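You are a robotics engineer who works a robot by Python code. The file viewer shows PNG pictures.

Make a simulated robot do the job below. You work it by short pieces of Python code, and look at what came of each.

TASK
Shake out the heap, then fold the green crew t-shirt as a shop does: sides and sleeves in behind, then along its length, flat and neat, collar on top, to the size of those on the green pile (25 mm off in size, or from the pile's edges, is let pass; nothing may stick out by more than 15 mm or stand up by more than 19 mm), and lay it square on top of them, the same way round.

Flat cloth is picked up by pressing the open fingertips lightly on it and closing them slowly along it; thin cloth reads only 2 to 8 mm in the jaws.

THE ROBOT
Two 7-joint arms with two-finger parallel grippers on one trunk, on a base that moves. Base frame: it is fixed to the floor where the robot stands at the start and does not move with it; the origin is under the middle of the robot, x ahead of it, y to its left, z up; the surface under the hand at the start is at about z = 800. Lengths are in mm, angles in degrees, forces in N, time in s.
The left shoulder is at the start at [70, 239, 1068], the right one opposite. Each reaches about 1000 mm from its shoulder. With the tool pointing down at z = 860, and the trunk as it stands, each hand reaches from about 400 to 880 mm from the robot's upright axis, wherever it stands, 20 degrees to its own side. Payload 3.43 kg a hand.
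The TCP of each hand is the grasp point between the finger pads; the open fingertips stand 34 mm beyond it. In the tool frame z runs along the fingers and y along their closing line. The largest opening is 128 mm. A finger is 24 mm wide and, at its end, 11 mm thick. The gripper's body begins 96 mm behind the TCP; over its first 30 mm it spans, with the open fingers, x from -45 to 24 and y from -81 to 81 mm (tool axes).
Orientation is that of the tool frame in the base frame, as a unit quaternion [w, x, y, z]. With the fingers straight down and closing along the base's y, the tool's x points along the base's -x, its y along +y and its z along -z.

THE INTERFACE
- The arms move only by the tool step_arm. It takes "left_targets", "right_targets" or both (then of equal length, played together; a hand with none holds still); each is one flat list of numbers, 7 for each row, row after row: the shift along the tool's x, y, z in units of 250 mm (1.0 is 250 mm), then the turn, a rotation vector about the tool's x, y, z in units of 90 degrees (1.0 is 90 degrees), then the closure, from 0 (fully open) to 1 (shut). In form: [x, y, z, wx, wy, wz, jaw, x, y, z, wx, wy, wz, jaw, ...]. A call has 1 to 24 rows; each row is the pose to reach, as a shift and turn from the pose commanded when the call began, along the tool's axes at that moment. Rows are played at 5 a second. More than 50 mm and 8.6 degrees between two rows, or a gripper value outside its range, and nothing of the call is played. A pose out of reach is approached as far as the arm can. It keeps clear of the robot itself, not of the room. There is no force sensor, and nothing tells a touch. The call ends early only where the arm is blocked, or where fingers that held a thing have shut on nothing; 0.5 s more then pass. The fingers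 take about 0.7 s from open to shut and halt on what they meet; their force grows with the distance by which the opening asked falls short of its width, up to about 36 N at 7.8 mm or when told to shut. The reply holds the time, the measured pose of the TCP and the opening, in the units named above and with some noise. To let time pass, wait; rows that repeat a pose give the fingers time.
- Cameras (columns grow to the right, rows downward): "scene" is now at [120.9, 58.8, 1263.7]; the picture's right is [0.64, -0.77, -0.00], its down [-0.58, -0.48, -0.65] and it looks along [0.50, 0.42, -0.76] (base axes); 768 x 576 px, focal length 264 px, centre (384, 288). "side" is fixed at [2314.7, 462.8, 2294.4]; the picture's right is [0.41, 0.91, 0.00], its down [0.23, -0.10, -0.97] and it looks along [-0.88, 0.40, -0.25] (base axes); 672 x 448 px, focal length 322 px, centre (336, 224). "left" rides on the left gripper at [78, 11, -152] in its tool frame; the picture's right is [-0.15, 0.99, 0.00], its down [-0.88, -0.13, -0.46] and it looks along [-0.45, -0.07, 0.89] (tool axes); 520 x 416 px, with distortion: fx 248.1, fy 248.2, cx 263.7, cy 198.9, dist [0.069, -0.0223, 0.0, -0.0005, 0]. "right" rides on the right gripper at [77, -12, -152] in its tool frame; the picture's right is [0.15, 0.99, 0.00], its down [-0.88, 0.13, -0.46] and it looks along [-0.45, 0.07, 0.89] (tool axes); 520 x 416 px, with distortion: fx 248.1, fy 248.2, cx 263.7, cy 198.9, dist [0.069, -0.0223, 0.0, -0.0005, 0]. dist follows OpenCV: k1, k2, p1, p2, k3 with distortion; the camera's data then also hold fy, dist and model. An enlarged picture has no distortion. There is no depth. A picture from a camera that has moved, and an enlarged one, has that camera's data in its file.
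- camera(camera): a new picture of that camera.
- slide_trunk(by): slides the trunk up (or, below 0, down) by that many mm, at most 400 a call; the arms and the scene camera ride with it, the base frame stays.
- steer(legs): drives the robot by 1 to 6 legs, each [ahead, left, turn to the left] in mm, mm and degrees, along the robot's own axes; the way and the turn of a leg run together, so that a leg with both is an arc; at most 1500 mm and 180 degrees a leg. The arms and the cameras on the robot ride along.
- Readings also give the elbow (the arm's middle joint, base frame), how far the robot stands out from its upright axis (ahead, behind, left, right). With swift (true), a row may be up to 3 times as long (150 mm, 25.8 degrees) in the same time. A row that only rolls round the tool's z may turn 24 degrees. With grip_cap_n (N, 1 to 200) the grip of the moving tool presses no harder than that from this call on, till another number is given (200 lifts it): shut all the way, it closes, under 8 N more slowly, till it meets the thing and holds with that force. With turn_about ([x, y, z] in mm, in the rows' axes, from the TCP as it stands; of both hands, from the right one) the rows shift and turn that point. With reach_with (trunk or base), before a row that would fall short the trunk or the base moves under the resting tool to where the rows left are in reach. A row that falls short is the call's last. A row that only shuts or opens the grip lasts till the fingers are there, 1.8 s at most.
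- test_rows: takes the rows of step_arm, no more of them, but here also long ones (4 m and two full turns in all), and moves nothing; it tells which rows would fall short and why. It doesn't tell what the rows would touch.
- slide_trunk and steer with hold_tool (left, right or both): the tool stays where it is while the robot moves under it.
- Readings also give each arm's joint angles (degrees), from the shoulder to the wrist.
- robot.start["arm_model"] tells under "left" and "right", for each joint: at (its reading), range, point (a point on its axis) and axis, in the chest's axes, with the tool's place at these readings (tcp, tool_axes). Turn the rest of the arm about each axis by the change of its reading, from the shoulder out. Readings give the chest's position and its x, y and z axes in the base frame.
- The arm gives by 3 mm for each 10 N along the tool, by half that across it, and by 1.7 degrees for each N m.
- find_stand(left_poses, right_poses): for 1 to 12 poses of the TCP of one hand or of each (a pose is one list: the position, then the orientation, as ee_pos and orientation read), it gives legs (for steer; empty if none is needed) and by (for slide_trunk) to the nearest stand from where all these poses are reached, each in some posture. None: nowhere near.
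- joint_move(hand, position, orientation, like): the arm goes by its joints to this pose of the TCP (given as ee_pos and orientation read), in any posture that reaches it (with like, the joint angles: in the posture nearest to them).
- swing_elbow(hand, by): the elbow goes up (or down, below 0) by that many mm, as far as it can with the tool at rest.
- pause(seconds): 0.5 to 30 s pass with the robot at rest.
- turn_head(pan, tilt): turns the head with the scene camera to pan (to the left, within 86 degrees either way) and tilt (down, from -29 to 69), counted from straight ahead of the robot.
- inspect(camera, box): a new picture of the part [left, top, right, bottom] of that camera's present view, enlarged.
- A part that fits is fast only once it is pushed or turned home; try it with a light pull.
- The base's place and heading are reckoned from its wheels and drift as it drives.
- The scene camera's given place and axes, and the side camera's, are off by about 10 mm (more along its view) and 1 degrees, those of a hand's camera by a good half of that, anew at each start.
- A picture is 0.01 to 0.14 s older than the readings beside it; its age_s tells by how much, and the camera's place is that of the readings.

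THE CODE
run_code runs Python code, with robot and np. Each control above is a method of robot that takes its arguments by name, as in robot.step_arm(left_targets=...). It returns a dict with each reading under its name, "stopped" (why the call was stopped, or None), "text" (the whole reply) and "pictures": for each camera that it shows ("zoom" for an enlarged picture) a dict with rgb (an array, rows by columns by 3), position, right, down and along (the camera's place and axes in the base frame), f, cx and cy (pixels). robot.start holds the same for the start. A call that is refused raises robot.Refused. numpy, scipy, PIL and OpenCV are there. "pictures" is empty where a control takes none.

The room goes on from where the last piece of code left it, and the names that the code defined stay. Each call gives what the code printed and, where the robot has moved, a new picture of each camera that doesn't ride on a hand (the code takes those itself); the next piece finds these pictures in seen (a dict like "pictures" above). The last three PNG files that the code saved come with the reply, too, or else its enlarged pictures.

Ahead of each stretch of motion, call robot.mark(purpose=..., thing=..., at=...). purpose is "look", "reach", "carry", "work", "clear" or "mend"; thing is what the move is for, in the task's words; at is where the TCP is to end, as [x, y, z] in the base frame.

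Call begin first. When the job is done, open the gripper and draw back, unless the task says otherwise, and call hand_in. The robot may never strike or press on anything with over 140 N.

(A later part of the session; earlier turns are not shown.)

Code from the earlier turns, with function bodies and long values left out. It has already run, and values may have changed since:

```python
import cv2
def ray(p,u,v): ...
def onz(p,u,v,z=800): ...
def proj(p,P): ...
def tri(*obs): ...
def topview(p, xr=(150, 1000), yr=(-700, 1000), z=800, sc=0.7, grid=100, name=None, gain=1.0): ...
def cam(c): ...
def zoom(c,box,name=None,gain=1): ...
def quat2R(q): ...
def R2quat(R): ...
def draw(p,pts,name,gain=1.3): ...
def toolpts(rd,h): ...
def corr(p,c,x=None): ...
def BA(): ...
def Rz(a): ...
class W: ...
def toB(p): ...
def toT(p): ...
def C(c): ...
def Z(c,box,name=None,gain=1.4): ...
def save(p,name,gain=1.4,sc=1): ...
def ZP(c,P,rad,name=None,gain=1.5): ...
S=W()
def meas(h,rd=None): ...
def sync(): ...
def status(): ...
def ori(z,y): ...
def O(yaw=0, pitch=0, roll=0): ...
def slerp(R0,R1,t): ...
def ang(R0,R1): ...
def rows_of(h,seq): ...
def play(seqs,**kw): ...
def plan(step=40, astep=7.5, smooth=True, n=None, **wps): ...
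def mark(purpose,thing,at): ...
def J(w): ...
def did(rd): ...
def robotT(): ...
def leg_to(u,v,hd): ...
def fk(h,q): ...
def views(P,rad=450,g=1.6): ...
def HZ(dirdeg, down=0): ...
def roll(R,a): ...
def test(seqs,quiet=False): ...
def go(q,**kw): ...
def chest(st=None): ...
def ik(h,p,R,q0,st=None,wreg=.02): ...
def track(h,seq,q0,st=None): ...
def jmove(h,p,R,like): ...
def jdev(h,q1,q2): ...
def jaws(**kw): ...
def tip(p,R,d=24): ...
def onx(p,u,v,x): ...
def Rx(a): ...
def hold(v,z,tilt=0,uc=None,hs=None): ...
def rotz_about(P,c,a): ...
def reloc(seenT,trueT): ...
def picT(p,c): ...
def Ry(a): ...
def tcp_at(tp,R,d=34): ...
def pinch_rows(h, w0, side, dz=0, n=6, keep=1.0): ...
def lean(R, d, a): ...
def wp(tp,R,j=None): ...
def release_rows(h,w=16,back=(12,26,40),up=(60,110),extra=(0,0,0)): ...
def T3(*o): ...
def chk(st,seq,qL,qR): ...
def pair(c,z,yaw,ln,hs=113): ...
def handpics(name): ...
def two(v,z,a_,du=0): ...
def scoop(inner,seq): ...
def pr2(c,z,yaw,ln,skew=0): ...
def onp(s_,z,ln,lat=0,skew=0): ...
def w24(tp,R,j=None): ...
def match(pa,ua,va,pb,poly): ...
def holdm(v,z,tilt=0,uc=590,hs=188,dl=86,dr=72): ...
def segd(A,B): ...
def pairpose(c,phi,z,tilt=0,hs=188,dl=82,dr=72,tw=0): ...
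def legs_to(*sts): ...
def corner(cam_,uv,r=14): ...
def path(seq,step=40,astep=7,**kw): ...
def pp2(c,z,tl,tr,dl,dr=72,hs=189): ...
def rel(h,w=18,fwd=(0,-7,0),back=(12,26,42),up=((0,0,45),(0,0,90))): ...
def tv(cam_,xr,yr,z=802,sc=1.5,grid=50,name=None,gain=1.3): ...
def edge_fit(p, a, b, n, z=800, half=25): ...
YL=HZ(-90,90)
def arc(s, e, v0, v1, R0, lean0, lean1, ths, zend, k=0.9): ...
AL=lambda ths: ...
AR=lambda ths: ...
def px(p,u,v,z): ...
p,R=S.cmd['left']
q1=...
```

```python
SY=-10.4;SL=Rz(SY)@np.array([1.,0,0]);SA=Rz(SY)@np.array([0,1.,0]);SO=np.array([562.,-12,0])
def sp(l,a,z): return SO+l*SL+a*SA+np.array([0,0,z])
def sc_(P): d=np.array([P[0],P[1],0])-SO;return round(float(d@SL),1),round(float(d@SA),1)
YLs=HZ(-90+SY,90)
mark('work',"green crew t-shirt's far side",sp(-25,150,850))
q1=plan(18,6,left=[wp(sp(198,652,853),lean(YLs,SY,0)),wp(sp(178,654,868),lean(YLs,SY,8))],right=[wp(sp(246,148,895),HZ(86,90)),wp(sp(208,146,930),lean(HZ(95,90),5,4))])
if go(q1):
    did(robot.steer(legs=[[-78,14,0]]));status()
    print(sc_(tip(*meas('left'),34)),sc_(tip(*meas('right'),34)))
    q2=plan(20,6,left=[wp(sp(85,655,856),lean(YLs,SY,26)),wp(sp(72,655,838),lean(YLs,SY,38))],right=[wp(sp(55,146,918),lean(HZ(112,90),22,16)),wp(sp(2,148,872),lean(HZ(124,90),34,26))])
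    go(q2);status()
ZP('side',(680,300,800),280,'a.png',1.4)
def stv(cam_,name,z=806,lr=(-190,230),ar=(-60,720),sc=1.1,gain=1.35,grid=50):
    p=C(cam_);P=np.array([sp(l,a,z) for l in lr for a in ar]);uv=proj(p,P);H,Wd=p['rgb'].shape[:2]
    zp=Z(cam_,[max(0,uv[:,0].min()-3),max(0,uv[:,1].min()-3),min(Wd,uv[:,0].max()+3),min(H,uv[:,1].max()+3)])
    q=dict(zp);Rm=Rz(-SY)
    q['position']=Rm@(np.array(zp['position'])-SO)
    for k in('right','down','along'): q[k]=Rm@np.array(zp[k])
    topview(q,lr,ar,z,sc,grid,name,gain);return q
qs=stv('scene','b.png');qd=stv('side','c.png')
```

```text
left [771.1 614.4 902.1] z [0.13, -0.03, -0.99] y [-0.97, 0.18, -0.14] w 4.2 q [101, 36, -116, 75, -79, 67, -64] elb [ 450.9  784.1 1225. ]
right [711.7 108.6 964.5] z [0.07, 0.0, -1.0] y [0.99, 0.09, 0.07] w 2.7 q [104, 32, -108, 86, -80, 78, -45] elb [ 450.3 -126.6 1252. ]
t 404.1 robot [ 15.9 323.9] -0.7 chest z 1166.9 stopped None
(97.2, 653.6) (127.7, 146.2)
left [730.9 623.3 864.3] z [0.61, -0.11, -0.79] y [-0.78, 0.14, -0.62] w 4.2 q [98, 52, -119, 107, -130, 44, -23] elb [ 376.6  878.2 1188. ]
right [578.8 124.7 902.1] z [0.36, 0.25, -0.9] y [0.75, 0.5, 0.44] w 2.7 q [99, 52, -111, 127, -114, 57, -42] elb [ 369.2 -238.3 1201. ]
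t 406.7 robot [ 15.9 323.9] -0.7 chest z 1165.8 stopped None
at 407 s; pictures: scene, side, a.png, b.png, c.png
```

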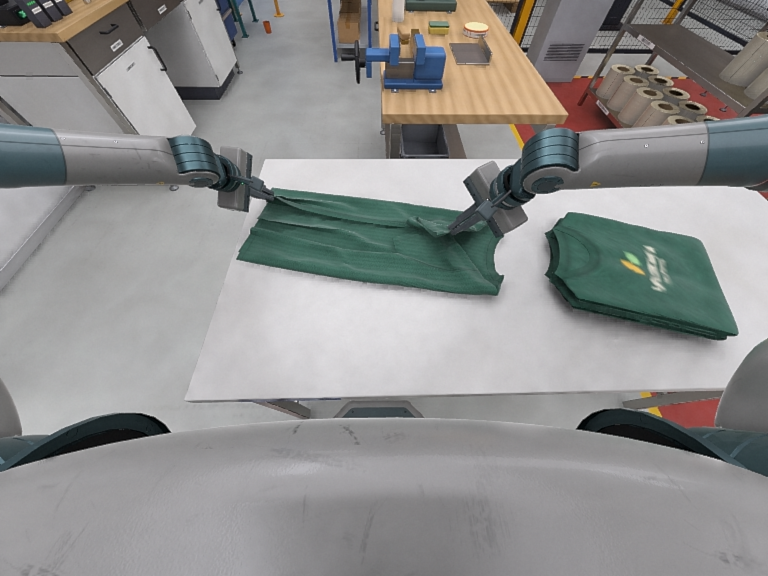

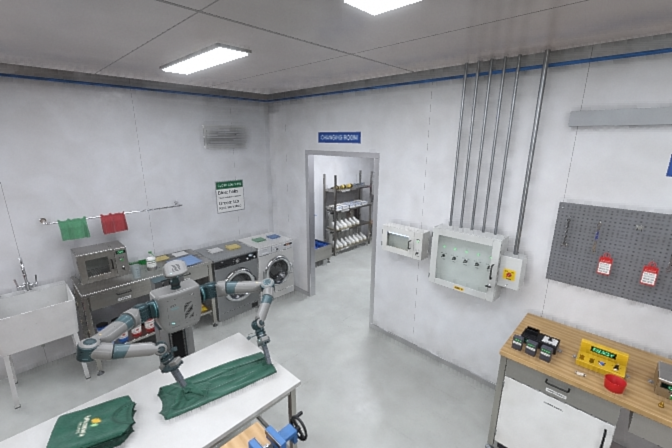

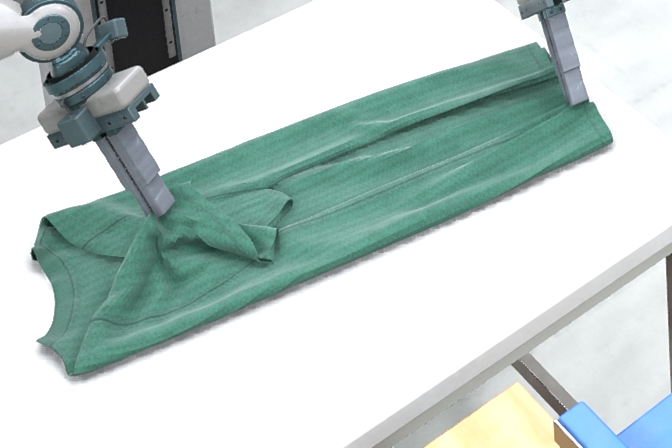

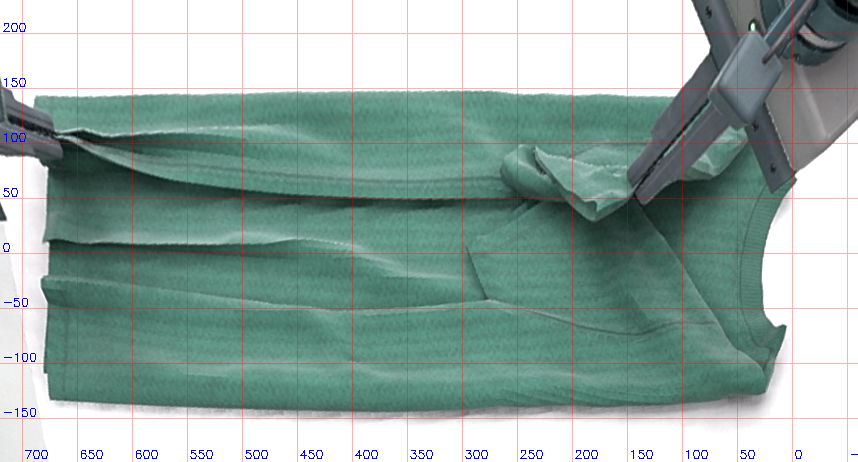

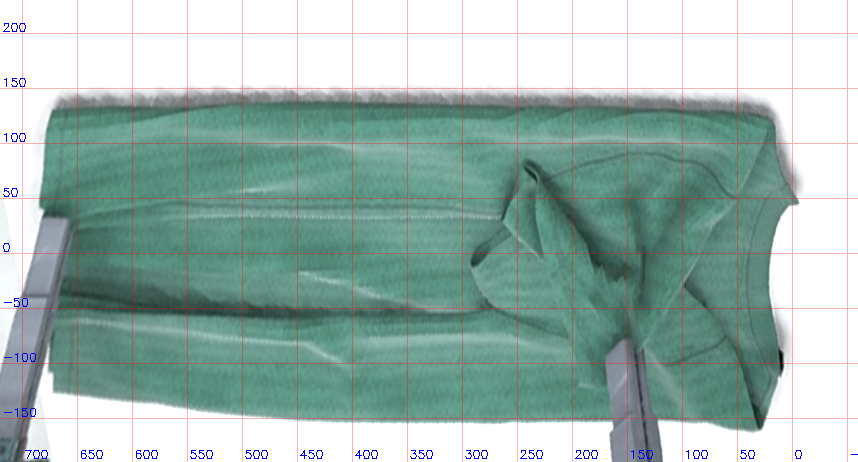

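```python
RLe=lean(YLs,SY,36);RRe=lean(HZ(134,90),44,30)
q2=plan(13,4,left=[wp(sp(62,656,824),RLe),wp(sp(56,656,815),RLe)],right=[wp(sp(-22,154,848),lean(HZ(132,90),42,29)),wp(sp(-36,159,822),RRe)])
go(q2);status()
ZP('side',(640,200,800),180,'a.png',1.5)
qs=stv('scene','b.png');qd=stv('side','c.png')
```

```text
left [715.9 626.5 842.7] z [0.58, -0.11, -0.81] y [-0.8, 0.14, -0.59] w 4.2 q [96, 53, -120, 107, -131, 44, -23] elb [ 372.9  882.  1180. ]
right [543.3 138.8 851.4] z [0.36, 0.34, -0.87] y [0.62, 0.6, 0.5] w 2.7 q [92, 54, -113, 131, -125, 50, -45] elb [ 358.9 -249.1 1164. ]
t 408.3 robot [ 15.9 323.9] -0.7 chest z 1167.0 stopped None
at 408 s; pictures: scene, side, a.png, b.png, c.png
```

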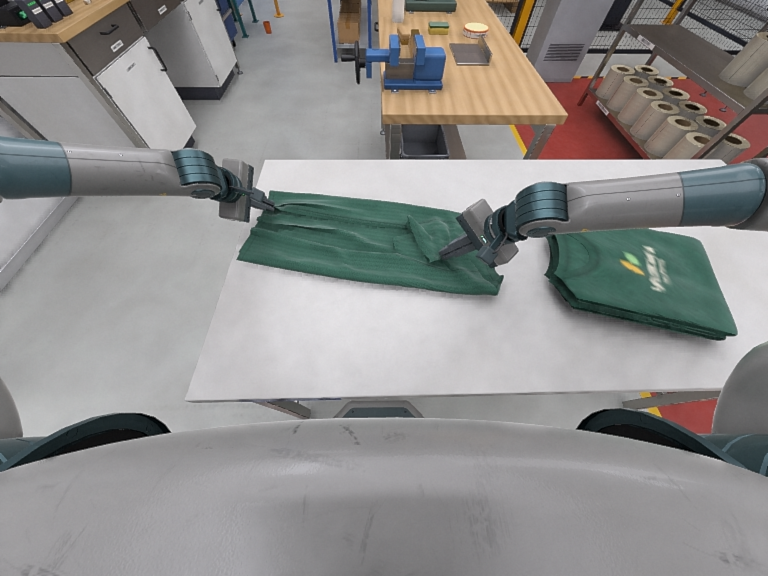

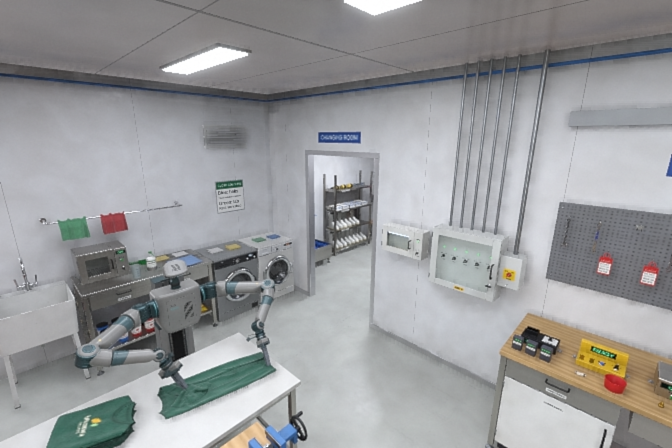

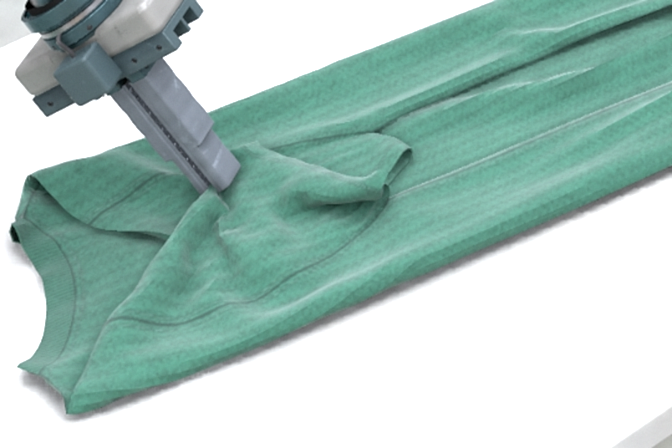

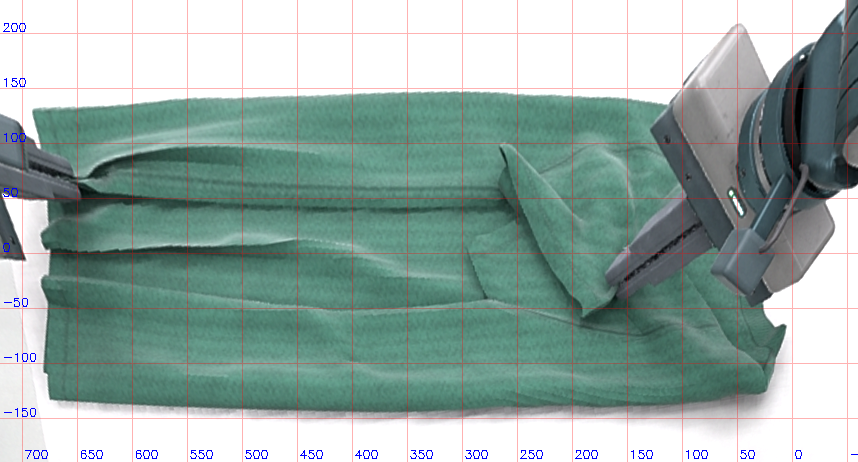

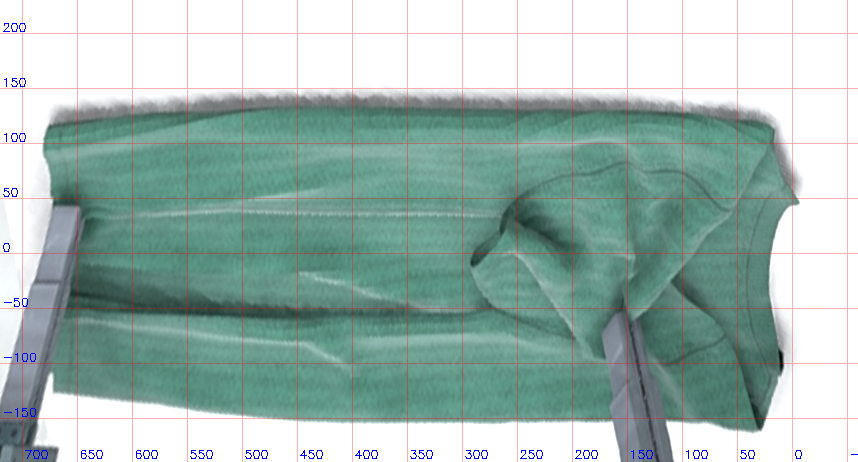

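```python
def rel2(h,sgn,w=24,back=(10,22,36),up=((0,0,40),(0,0,80))):
    p,R=S.cmd[h];s=sgn*R[:,1]*(w-4)/2;out=[(p+s*.6,R,J(w*.7)),(p+s,R,J(w))]
    for d in back: out.append((p+s-R[:,2]*d,R,J(w)))
    pe=out[-1][0]
    for d in up: out.append((pe+np.array(d),R,J(w)))
    return out
q={'left':rel2('left',-1,up=((0,15,40),(0,35,80))),'right':rel2('right',1,up=((10,5,40),(25,10,80)))}
mark('clear',"green crew t-shirt",q['right'][-1][0])
go(q);status()
ZP('side',(640,330,800),260,'a.png',1.5)
qs=stv('scene','b.png');qd=stv('side','c.png')
```

```text
left [703.4 663.5 956.7] z [0.58, -0.1, -0.81] y [-0.8, 0.15, -0.59] w 24.3 q [110, 60, -120, 111, -114, 49, -37] elb [ 324.9  912.  1236. ]
right [562.1 141.9 967.5] z [0.36, 0.34, -0.87] y [0.63, 0.6, 0.5] w 24.3 q [106, 54, -109, 130, -104, 54, -53] elb [ 350.4 -248.6 1235. ]
t 410.4 robot [ 15.8 324. ] -0.7 chest z 1166.9 stopped None
at 410 s; pictures: scene, side, a.png, b.png, c.png
```

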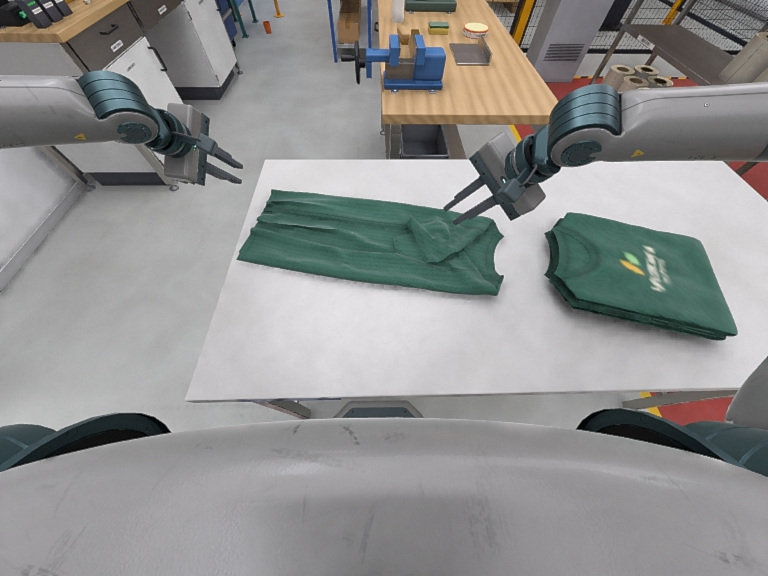

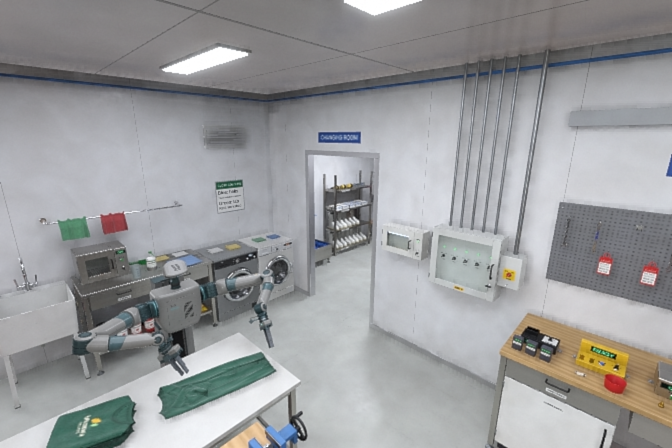

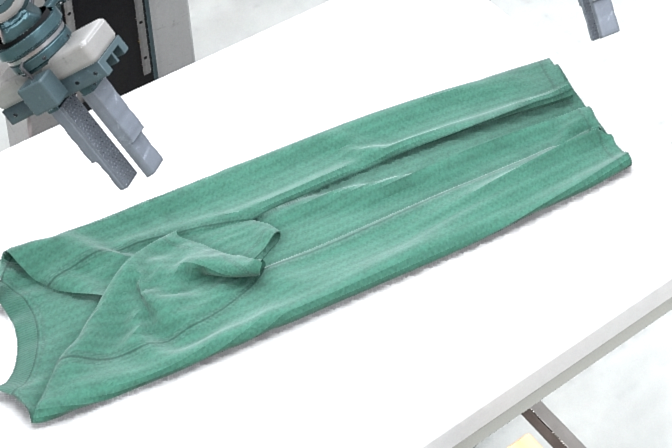

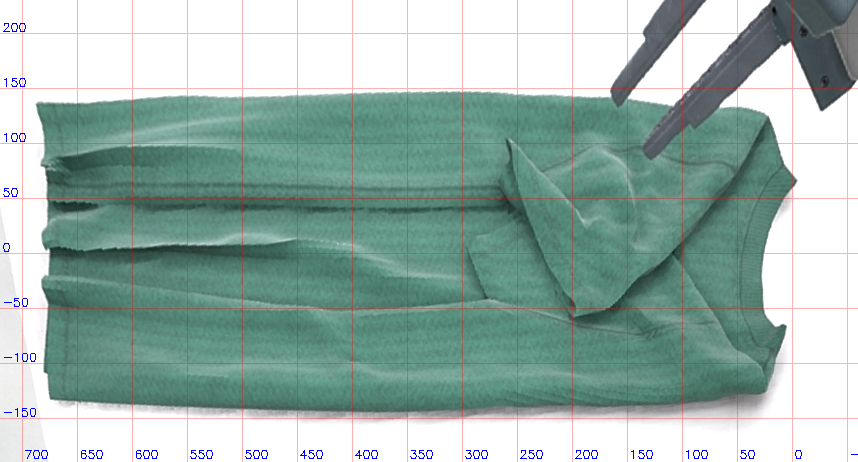

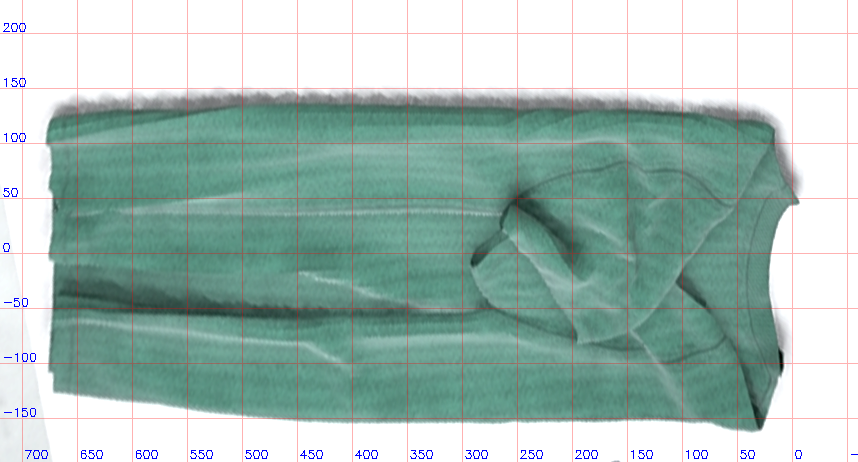

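```python
a=ZP('side',sp(40,240,820),80,'a.png',1.7)
b=ZP('scene',sp(40,240,820),80,'b.png',1.8)
c=ZP('right',sp(40,240,820),80,'c.png',1.6)
def hmap(qa,qb,lr,ar,zs=np.arange(800,850,1.),step=2,win=9,name=None,base=800,vmax=45):
    # plane sweep between two calibrated pictures (both in the same frame)
    A=[];cost=[]
    def nrm(im):
        g=im.astype(np.float32)[...,1];m=cv2.GaussianBlur(g,(0,0),win);d=g-m
        return d/np.sqrt(cv2.GaussianBlur(d*d,(0,0),win)+4)
    for z in zs:
        ia=nrm(topview(qa,lr,ar,z,1/step,0));ib=nrm(topview(qb,lr,ar,z,1/step,0))
        cost.append(cv2.GaussianBlur(ia*ib,(0,0),win*.6))
    cost=np.array(cost);return zs[cost.argmax(0)],cost.max(0)
```

```text
at 410 s; pictures: a.png, b.png, c.png
```

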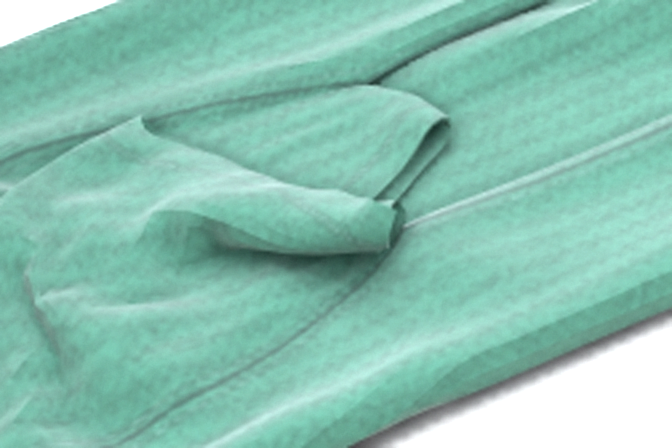

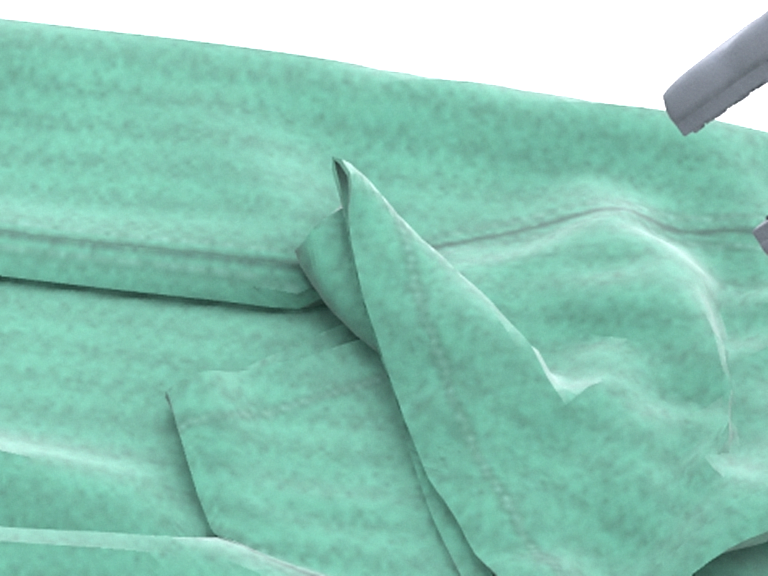

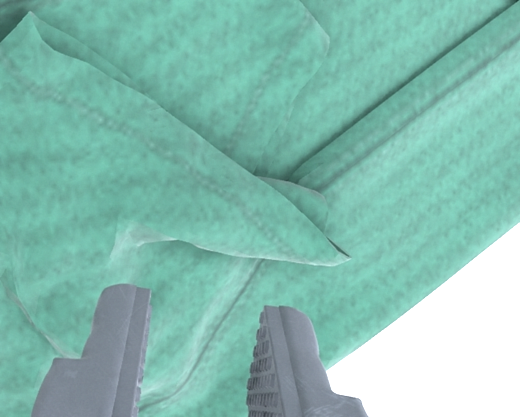

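```python
X=T3((c,350,259),(b,335,158));print(sc_(X))
H0s=HZ(SY,90)
mark('work',"green crew t-shirt's sleeve",sp(55,248,848))
Rp=HZ(85,90)
q1=plan(30,8,right=[wp(sp(52,244,870),HZ(88,90),J(14)),wp(sp(55,247,835),Rp,J(10)),wp(sp(55,247,815),Rp,J(10))],
   left=[wp((690,650,930),HZ(-62,85),J(30)),wp((680,648,930),HZ(-56,87),J(30)),wp((675,647,930),HZ(-52,88),J(30))])
q1['right'].append(q1['right'][-1]);q1['left'].append(q1['left'][-1])
if go(q1):
    q2=plan(30,8.3,right=[wp(sp(55,247,850),HZ(83,90)),wp(sp(60,270,920),HZ(20,90),J(40))],left=[wp((660,640,930),HZ(-48,90)),wp((600,560,930),HZ(-30,90),J(40))])
    go(q2)
status()
a=ZP('side',sp(40,240,820),110,'a.png',1.7)
qs=stv('scene','b.png')
for st in [(100,310,20,1167),(90,310,25,1167)]:
    chk(st,[((sp(-112,662,803),H0s),(sp(105,662,803),H0s))],np.array([100,40,-115,100,-90,65,40.]),np.array([100,20,-110,70,-80,70,40.]))
for st in [(28,-84,20,1167)]:
    Re=lean(H0s,90+SY,35)
    chk(st,[((sp(-115,300,1050),H0s),(sp(108,300,1050),H0s)),((sp(-115,45,815),Re),(sp(108,45,815),Re))],np.array([100,40,-115,100,-90,65,40.]),np.array([100,20,-110,70,-80,70,40.]))
```

```text
[681.8 230.  835.3] [0.3, 0.3]
(74.1, 259.6)
left [600.  559.8 963.5] z [0.0, 0.01, -1.0] y [-0.5, -0.87, -0.01] w 40.3 q [116, 41, -122, 108, -76, 71, 30] elb [ 404.  819. 1303.]
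right [670.2 242.2 953.3] z [0.0, -0.0, -1.0] y [0.34, -0.94, 0.0] w 39.9 q [106, 19, -112, 87, -74, 74, 42] elb [ 484.4  -32.3 1274. ]
t 416.3 robot [ 15.9 323.9] -0.7 chest z 1167.8 stopped None
(100, 310, 20, 1167)
   [571 659 803] [  91   36 -107  108  -94   74   42] 0 36 | [  85   -9 -102   34  -84   80   73] 0 14
(90, 310, 25, 1167)
   [571 659 803] [  91   28 -107  101  -92   74   38] 0 40 | [  87    0 -104   43  -82   78   78] 0 23
(28, -84, 20, 1167)
   [ 503  304 1050] [ 118   38 -107  102  -68   87   30] 0 28 | [ 103  -20 -100   10  -73   97   61] 20 3
   [457  53 815] [  97  -12 -117  107  -94   96   88] 0 11 | [ 77   6 -77   4 -68  88  17] 202 2
at 416 s; pictures: scene, side, a.png, b.png
```

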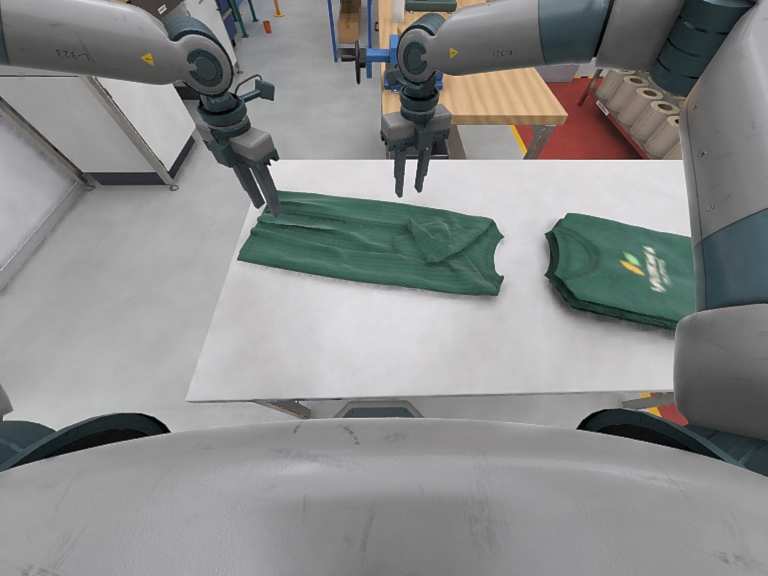

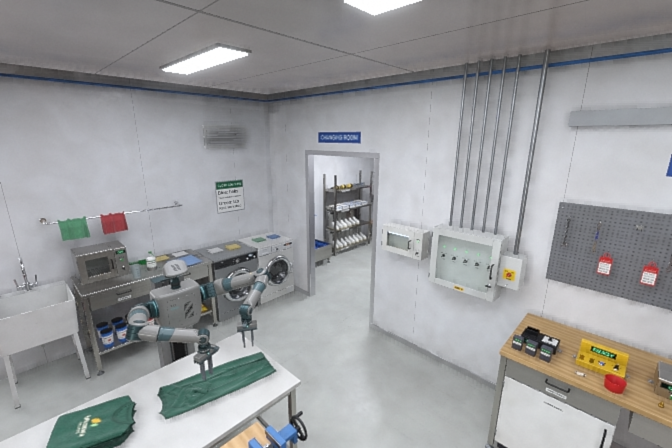

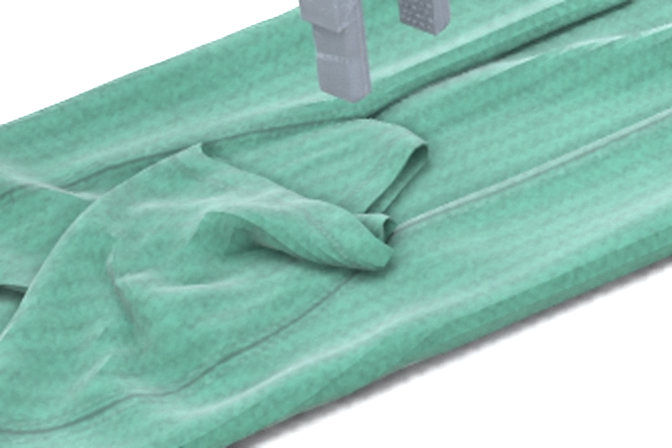

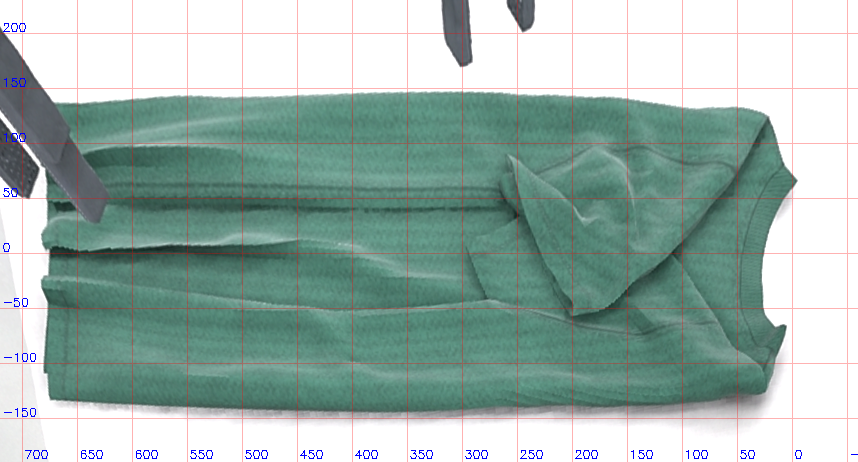

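```python
mark('reach',"green crew t-shirt's hem",sp(-112,662,836))
did(robot.steer(legs=legs_to((95,305,23))));status()
q1=plan(35,8,left=[wp(sp(-112,660,872),H0s,J(42))],right=[wp(sp(104,660,872),H0s,J(42))])
if go(q1):
    status()
    ql=stv('left','a.png',z=806,lr=(-180,-20),ar=(590,750),sc=4,grid=20)
    qr=stv('right','b.png',z=806,lr=(20,180),ar=(590,750),sc=4,grid=20)
    qs=stv('scene','c.png')
```

```text
left [533.8 757.6 962.9] z [0.0, 0.0, -1.0] y [-0.11, -0.99, -0.0] w 40.3 q [116, 42, -122, 108, -76, 71, 30] elb [ 248.6  915.1 1303. ]
right [726.7 495.4 953. ] z [0.0, -0.0, -1.0] y [0.69, -0.72, 0.0] w 39.9 q [106, 19, -112, 87, -73, 74, 42] elb [ 667.4  168.8 1273. ]
t 418.3 robot [ 93.8 304.6] 23.1 chest z 1167.8 stopped None
left [570.5 656.9 906.4] z [0.0, -0.0, -1.0] y [-0.18, -0.98, 0.0] w 40.3 q [109, 29, -121, 108, -79, 65, 38] elb [ 337.9  864.7 1281. ]
right [783.2 618.5 906.8] z [-0.0, 0.0, -1.0] y [-0.18, -0.98, -0.0] w 39.9 q [97, -2, -115, 47, -67, 77, 79] elb [ 628.1  319.6 1209. ]
t 420.3 robot [ 93.9 304.6] 23.1 chest z 1167.6 stopped None
at 420 s; pictures: scene, side, a.png, b.png, c.png
```

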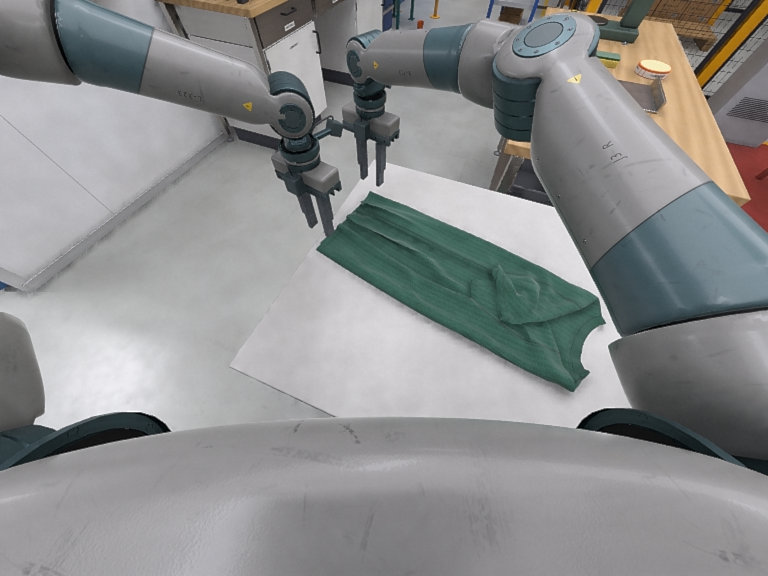

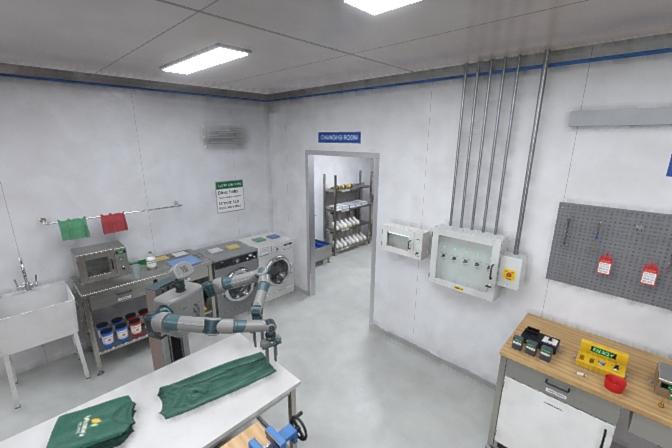

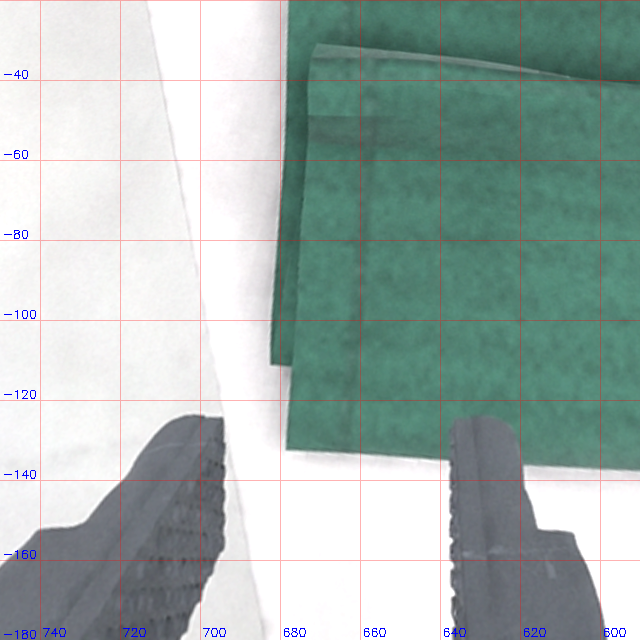

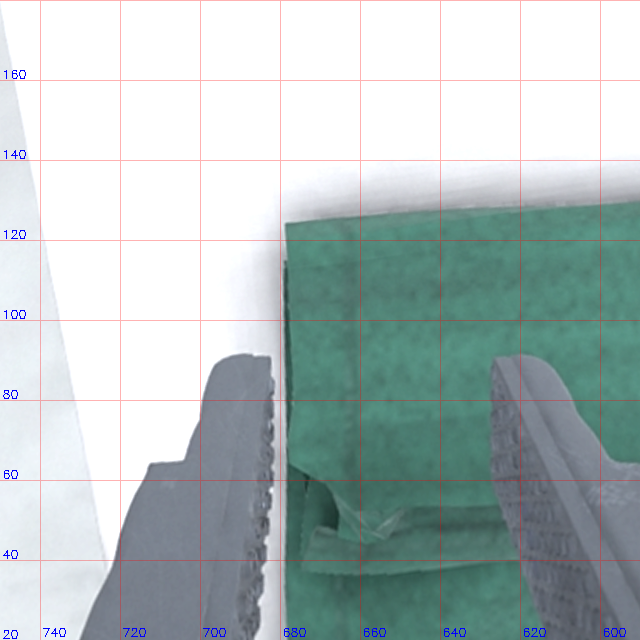

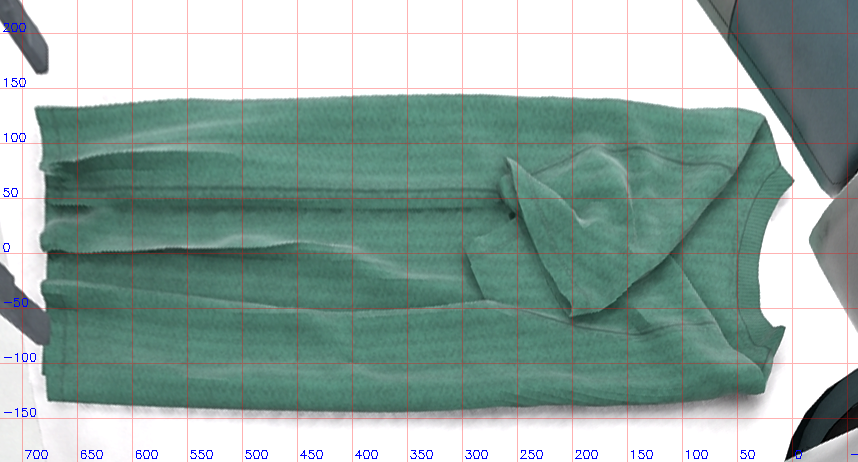

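```python
Rh=lean(H0s,270+SY,4)
q1=plan(22,7,left=[wp(sp(-110,666,824),Rh,J(40)),wp(sp(-110,666,802.4),Rh,J(40))],right=[wp(sp(103,663.5,824),Rh,J(40)),wp(sp(103,663.5,802.4),Rh,J(40))])
if go(q1):
    print(tip(*meas('left'),34),tip(*meas('right'),34))
    go({'left':pinch_rows('left',40,1,dz=.5),'right':pinch_rows('right',40,1,dz=.5)})
status();handpics('a.png')
ZP('side',sp(0,640,810),140,'b.png',1.5)
```

```text
[574.3 662.4 802.7] [782.6 622.5 803. ]
left [571.8 647.3 837.2] z [-0.01, -0.07, -1.0] y [-0.18, -0.98, 0.07] w 3.8 q [102, 28, -122, 105, -82, 60, 37] elb [ 351.3  865.3 1232. ]
right [779.2 606.6 838. ] z [-0.02, -0.07, -1.0] y [-0.18, -0.98, 0.07] w 4.2 q [92, -4, -117, 43, -69, 77, 78] elb [ 623.   332.8 1164. ]
t 424.1 robot [ 93.9 304.6] 23.1 chest z 1166.9 stopped None
at 424 s; pictures: scene, side, a.png, b.png
```

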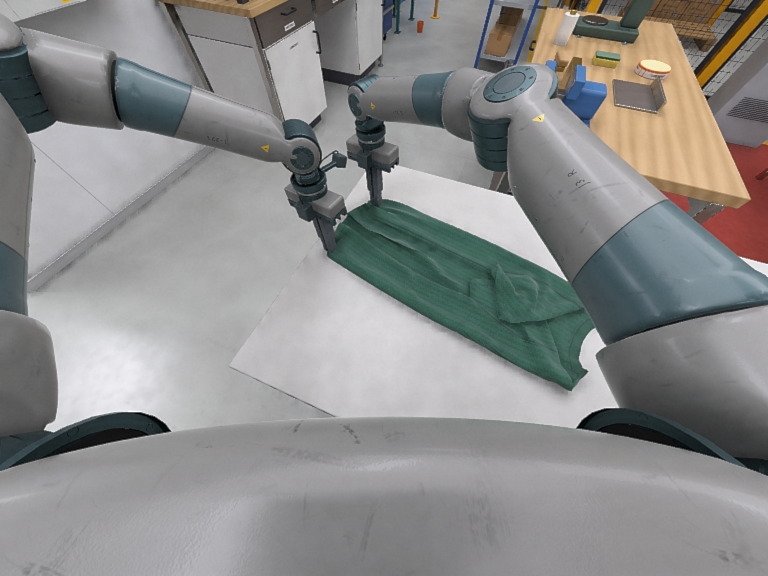

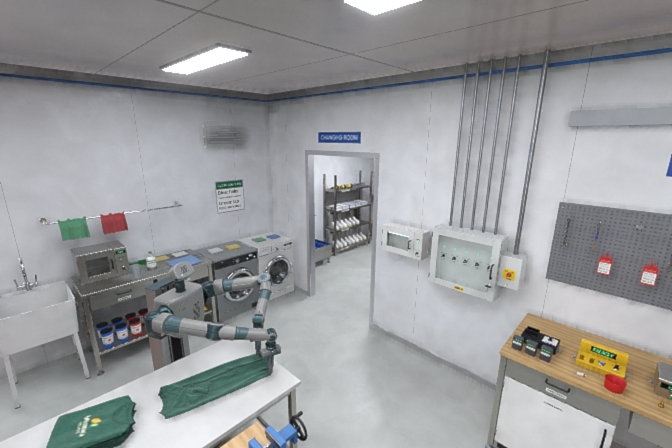

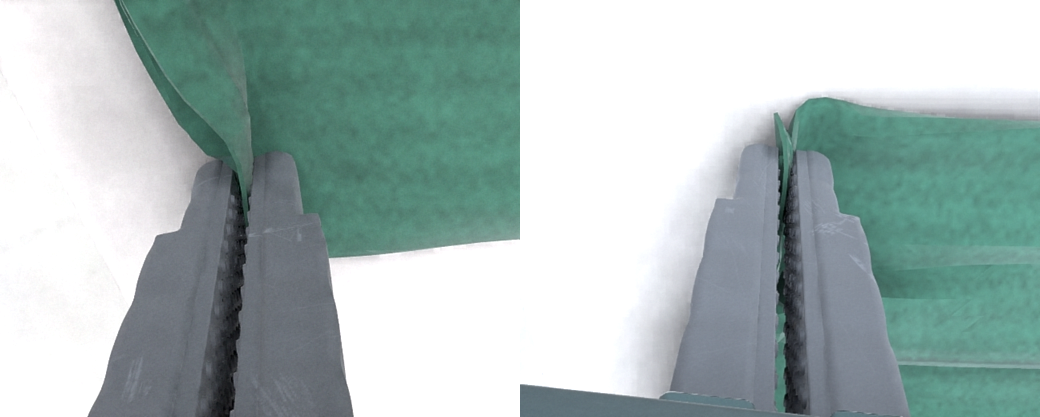

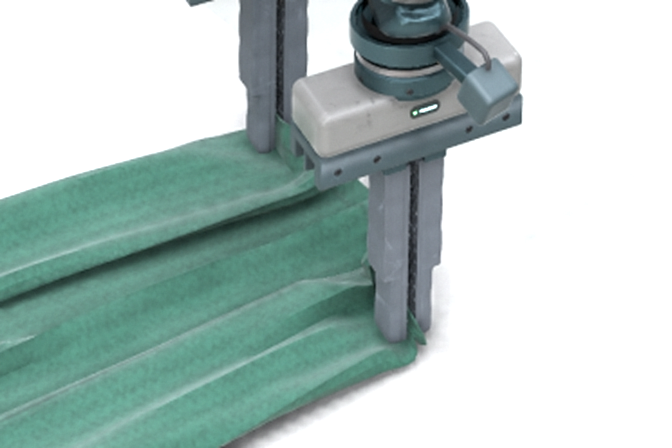

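```python
def hem(a,z,ln,l0=-118,l1=111):
    R=lean(H0s,90+SY,ln);return wp(sp(l0,a,z),R,1.0),wp(sp(l1,a,z),R,1.0)
def go2(P,step=30,astep=6,**kw):
    return go(plan(step,astep,left=[p[0] for p in P],right=[p[1] for p in P]),**kw)
mark('work',"green crew t-shirt's hem",sp(-118,45,846))
if go2([hem(638,850,-3,-113,106),hem(606,925,0,-116,109),hem(558,985,5)],28):
    status()
    ZP('side',sp(0,480,880),260,'a.png',1.4)
    x,y,hd=robotT()
    did(robot.steer(legs=legs_to((x-395*SA[0],y-395*SA[1],hd))));status()
    print(sc_(tip(*meas('left'),34)),sc_(tip(*meas('right'),34)))
    ZP('side',sp(0,200,880),260,'b.png',1.4)
    qs=stv('scene','c.png',ar=(-160,480))
```

```text
left [ 546.1  554.3 1018.8] z [0.02, 0.08, -1.0] y [-0.18, -0.98, -0.08] w 3.8 q [121, 19, -114, 114, -70, 72, 52] elb [ 355.9  794.4 1370. ]
right [ 770.8  513.1 1019.6] z [0.01, 0.09, -1.0] y [-0.18, -0.98, -0.09] w 3.8 q [111, 18, -113, 78, -66, 74, 87] elb [ 657.   172.3 1306. ]
t 427.0 robot [ 93.9 304.6] 23.1 chest z 1167.2 stopped None
left [ 476.2  162.6 1017.9] z [0.01, 0.08, -1.0] y [-0.17, -0.98, -0.08] w 3.8 q [121, 19, -114, 114, -70, 72, 51] elb [ 283.7  398.8 1370. ]
right [ 700.7  123.7 1018.7] z [0.01, 0.09, -1.0] y [-0.17, -0.98, -0.09] w 3.8 q [111, 18, -113, 78, -66, 74, 87] elb [ 589.5 -219.9 1306. ]
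t 429.7 robot [ 28.7 -95. ] 23.8 chest z 1167.2 stopped None
(-116.0, 159.1) (111.9, 161.4)
at 430 s; pictures: scene, side, a.png, b.png, c.png
```

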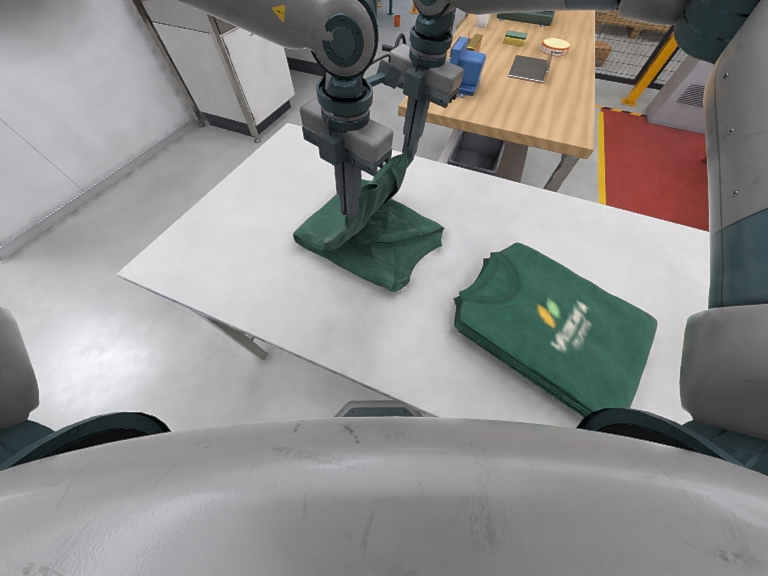

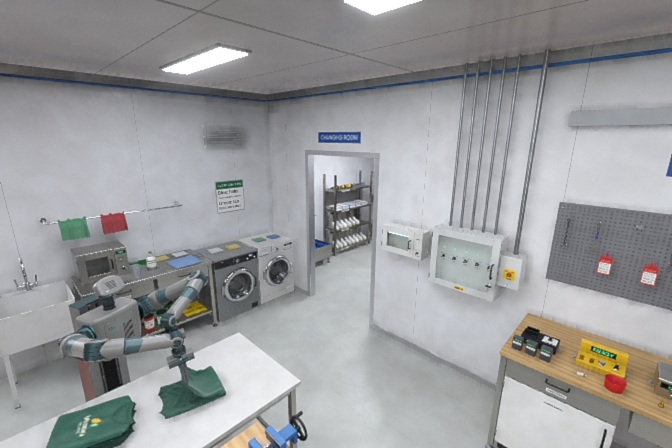

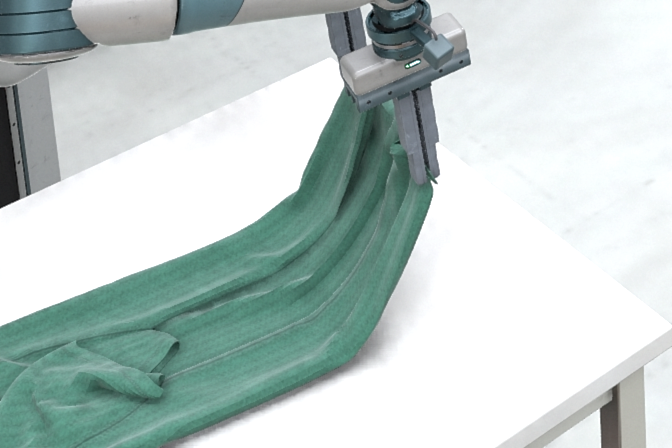

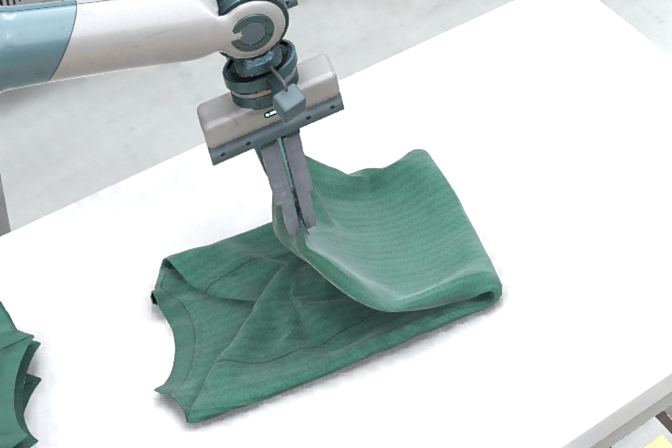

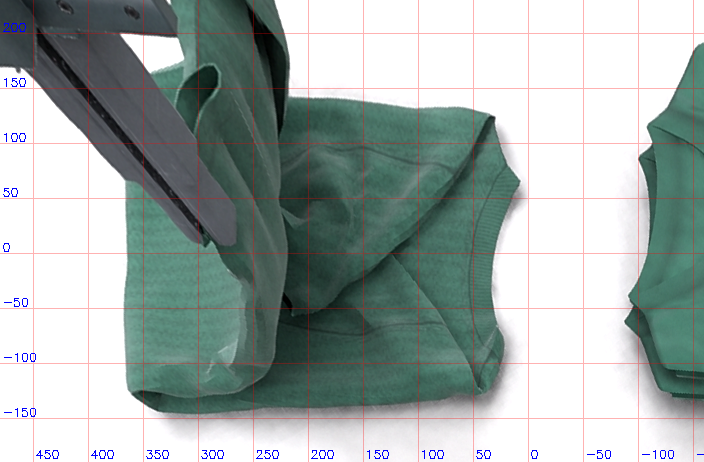

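```python
zp=tv('scene',(150,1020),(-500,750),800,0.7,100,'a.png',1.0)
e1=edge_fit(zp,(977,-400),(977,0),4);e2=edge_fit(zp,(222,650),(222,0),5);e3=edge_fit(zp,(260,690),(930,690),5,half=35)
print(e1.round(1).tolist(),e2.round(1).tolist(),e3.round(1).tolist())
ZP('scene',sp(0,40,810),130,'b.png',1.6)
ZP('side',sp(0,40,810),120,'c.png',1.6)
```

```text
[[984.0, -400.0], [983.5, -266.7], [982.5, -133.3], [981.0, 0.0]] [[220.5, 650.0], [222.5, 487.5], [224.5, 325.0], [226.5, 162.5], [228.5, 0.0]] [[260.0, 694.5], [427.5, 696.0], [595.0, 698.0], [762.5, 700.0], [930.0, 702.5]]
at 430 s; pictures: a.png, b.png, c.png
```

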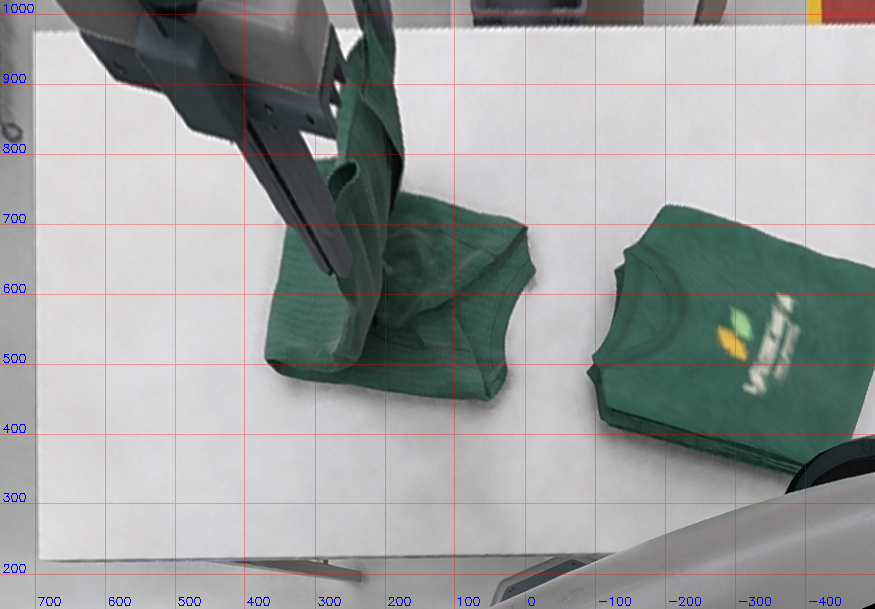

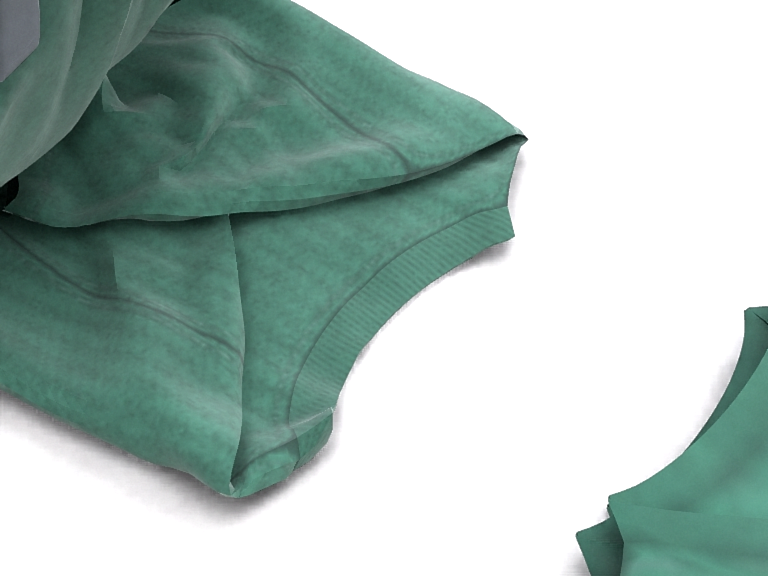

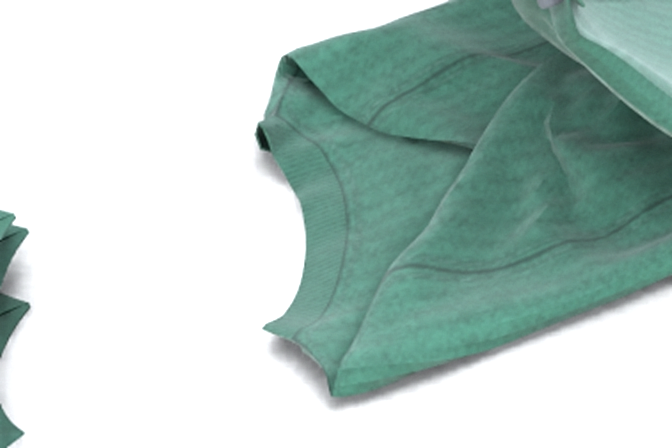

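```python
reloc([(220,694),(973.5,703),(239.5,-889)],[(222,688),(977,690),(222,-895)])
print(sc_(tip(*meas('left'),34)),sc_(tip(*meas('right'),34)))
qd=stv('side','a.png',ar=(-160,480),z=808);qs=stv('scene','b.png',ar=(-160,480),z=808)
P=[hem(122,935,16),hem(88,875,26)]
print(test(plan(24,6,left=[p[0] for p in P+[hem(60,822,30)]],right=[p[1] for p in P+[hem(60,822,30)]])))
```

```text
reloc 0.7 [4.  8.3] res [[-0.4, -0.8], [1.0, 1.4], [-0.7, -0.6]]
(-118.4, 150.2) (109.4, 149.7)
9 rows: every row is in reach
True
at 430 s; pictures: scene, side, a.png, b.png
```

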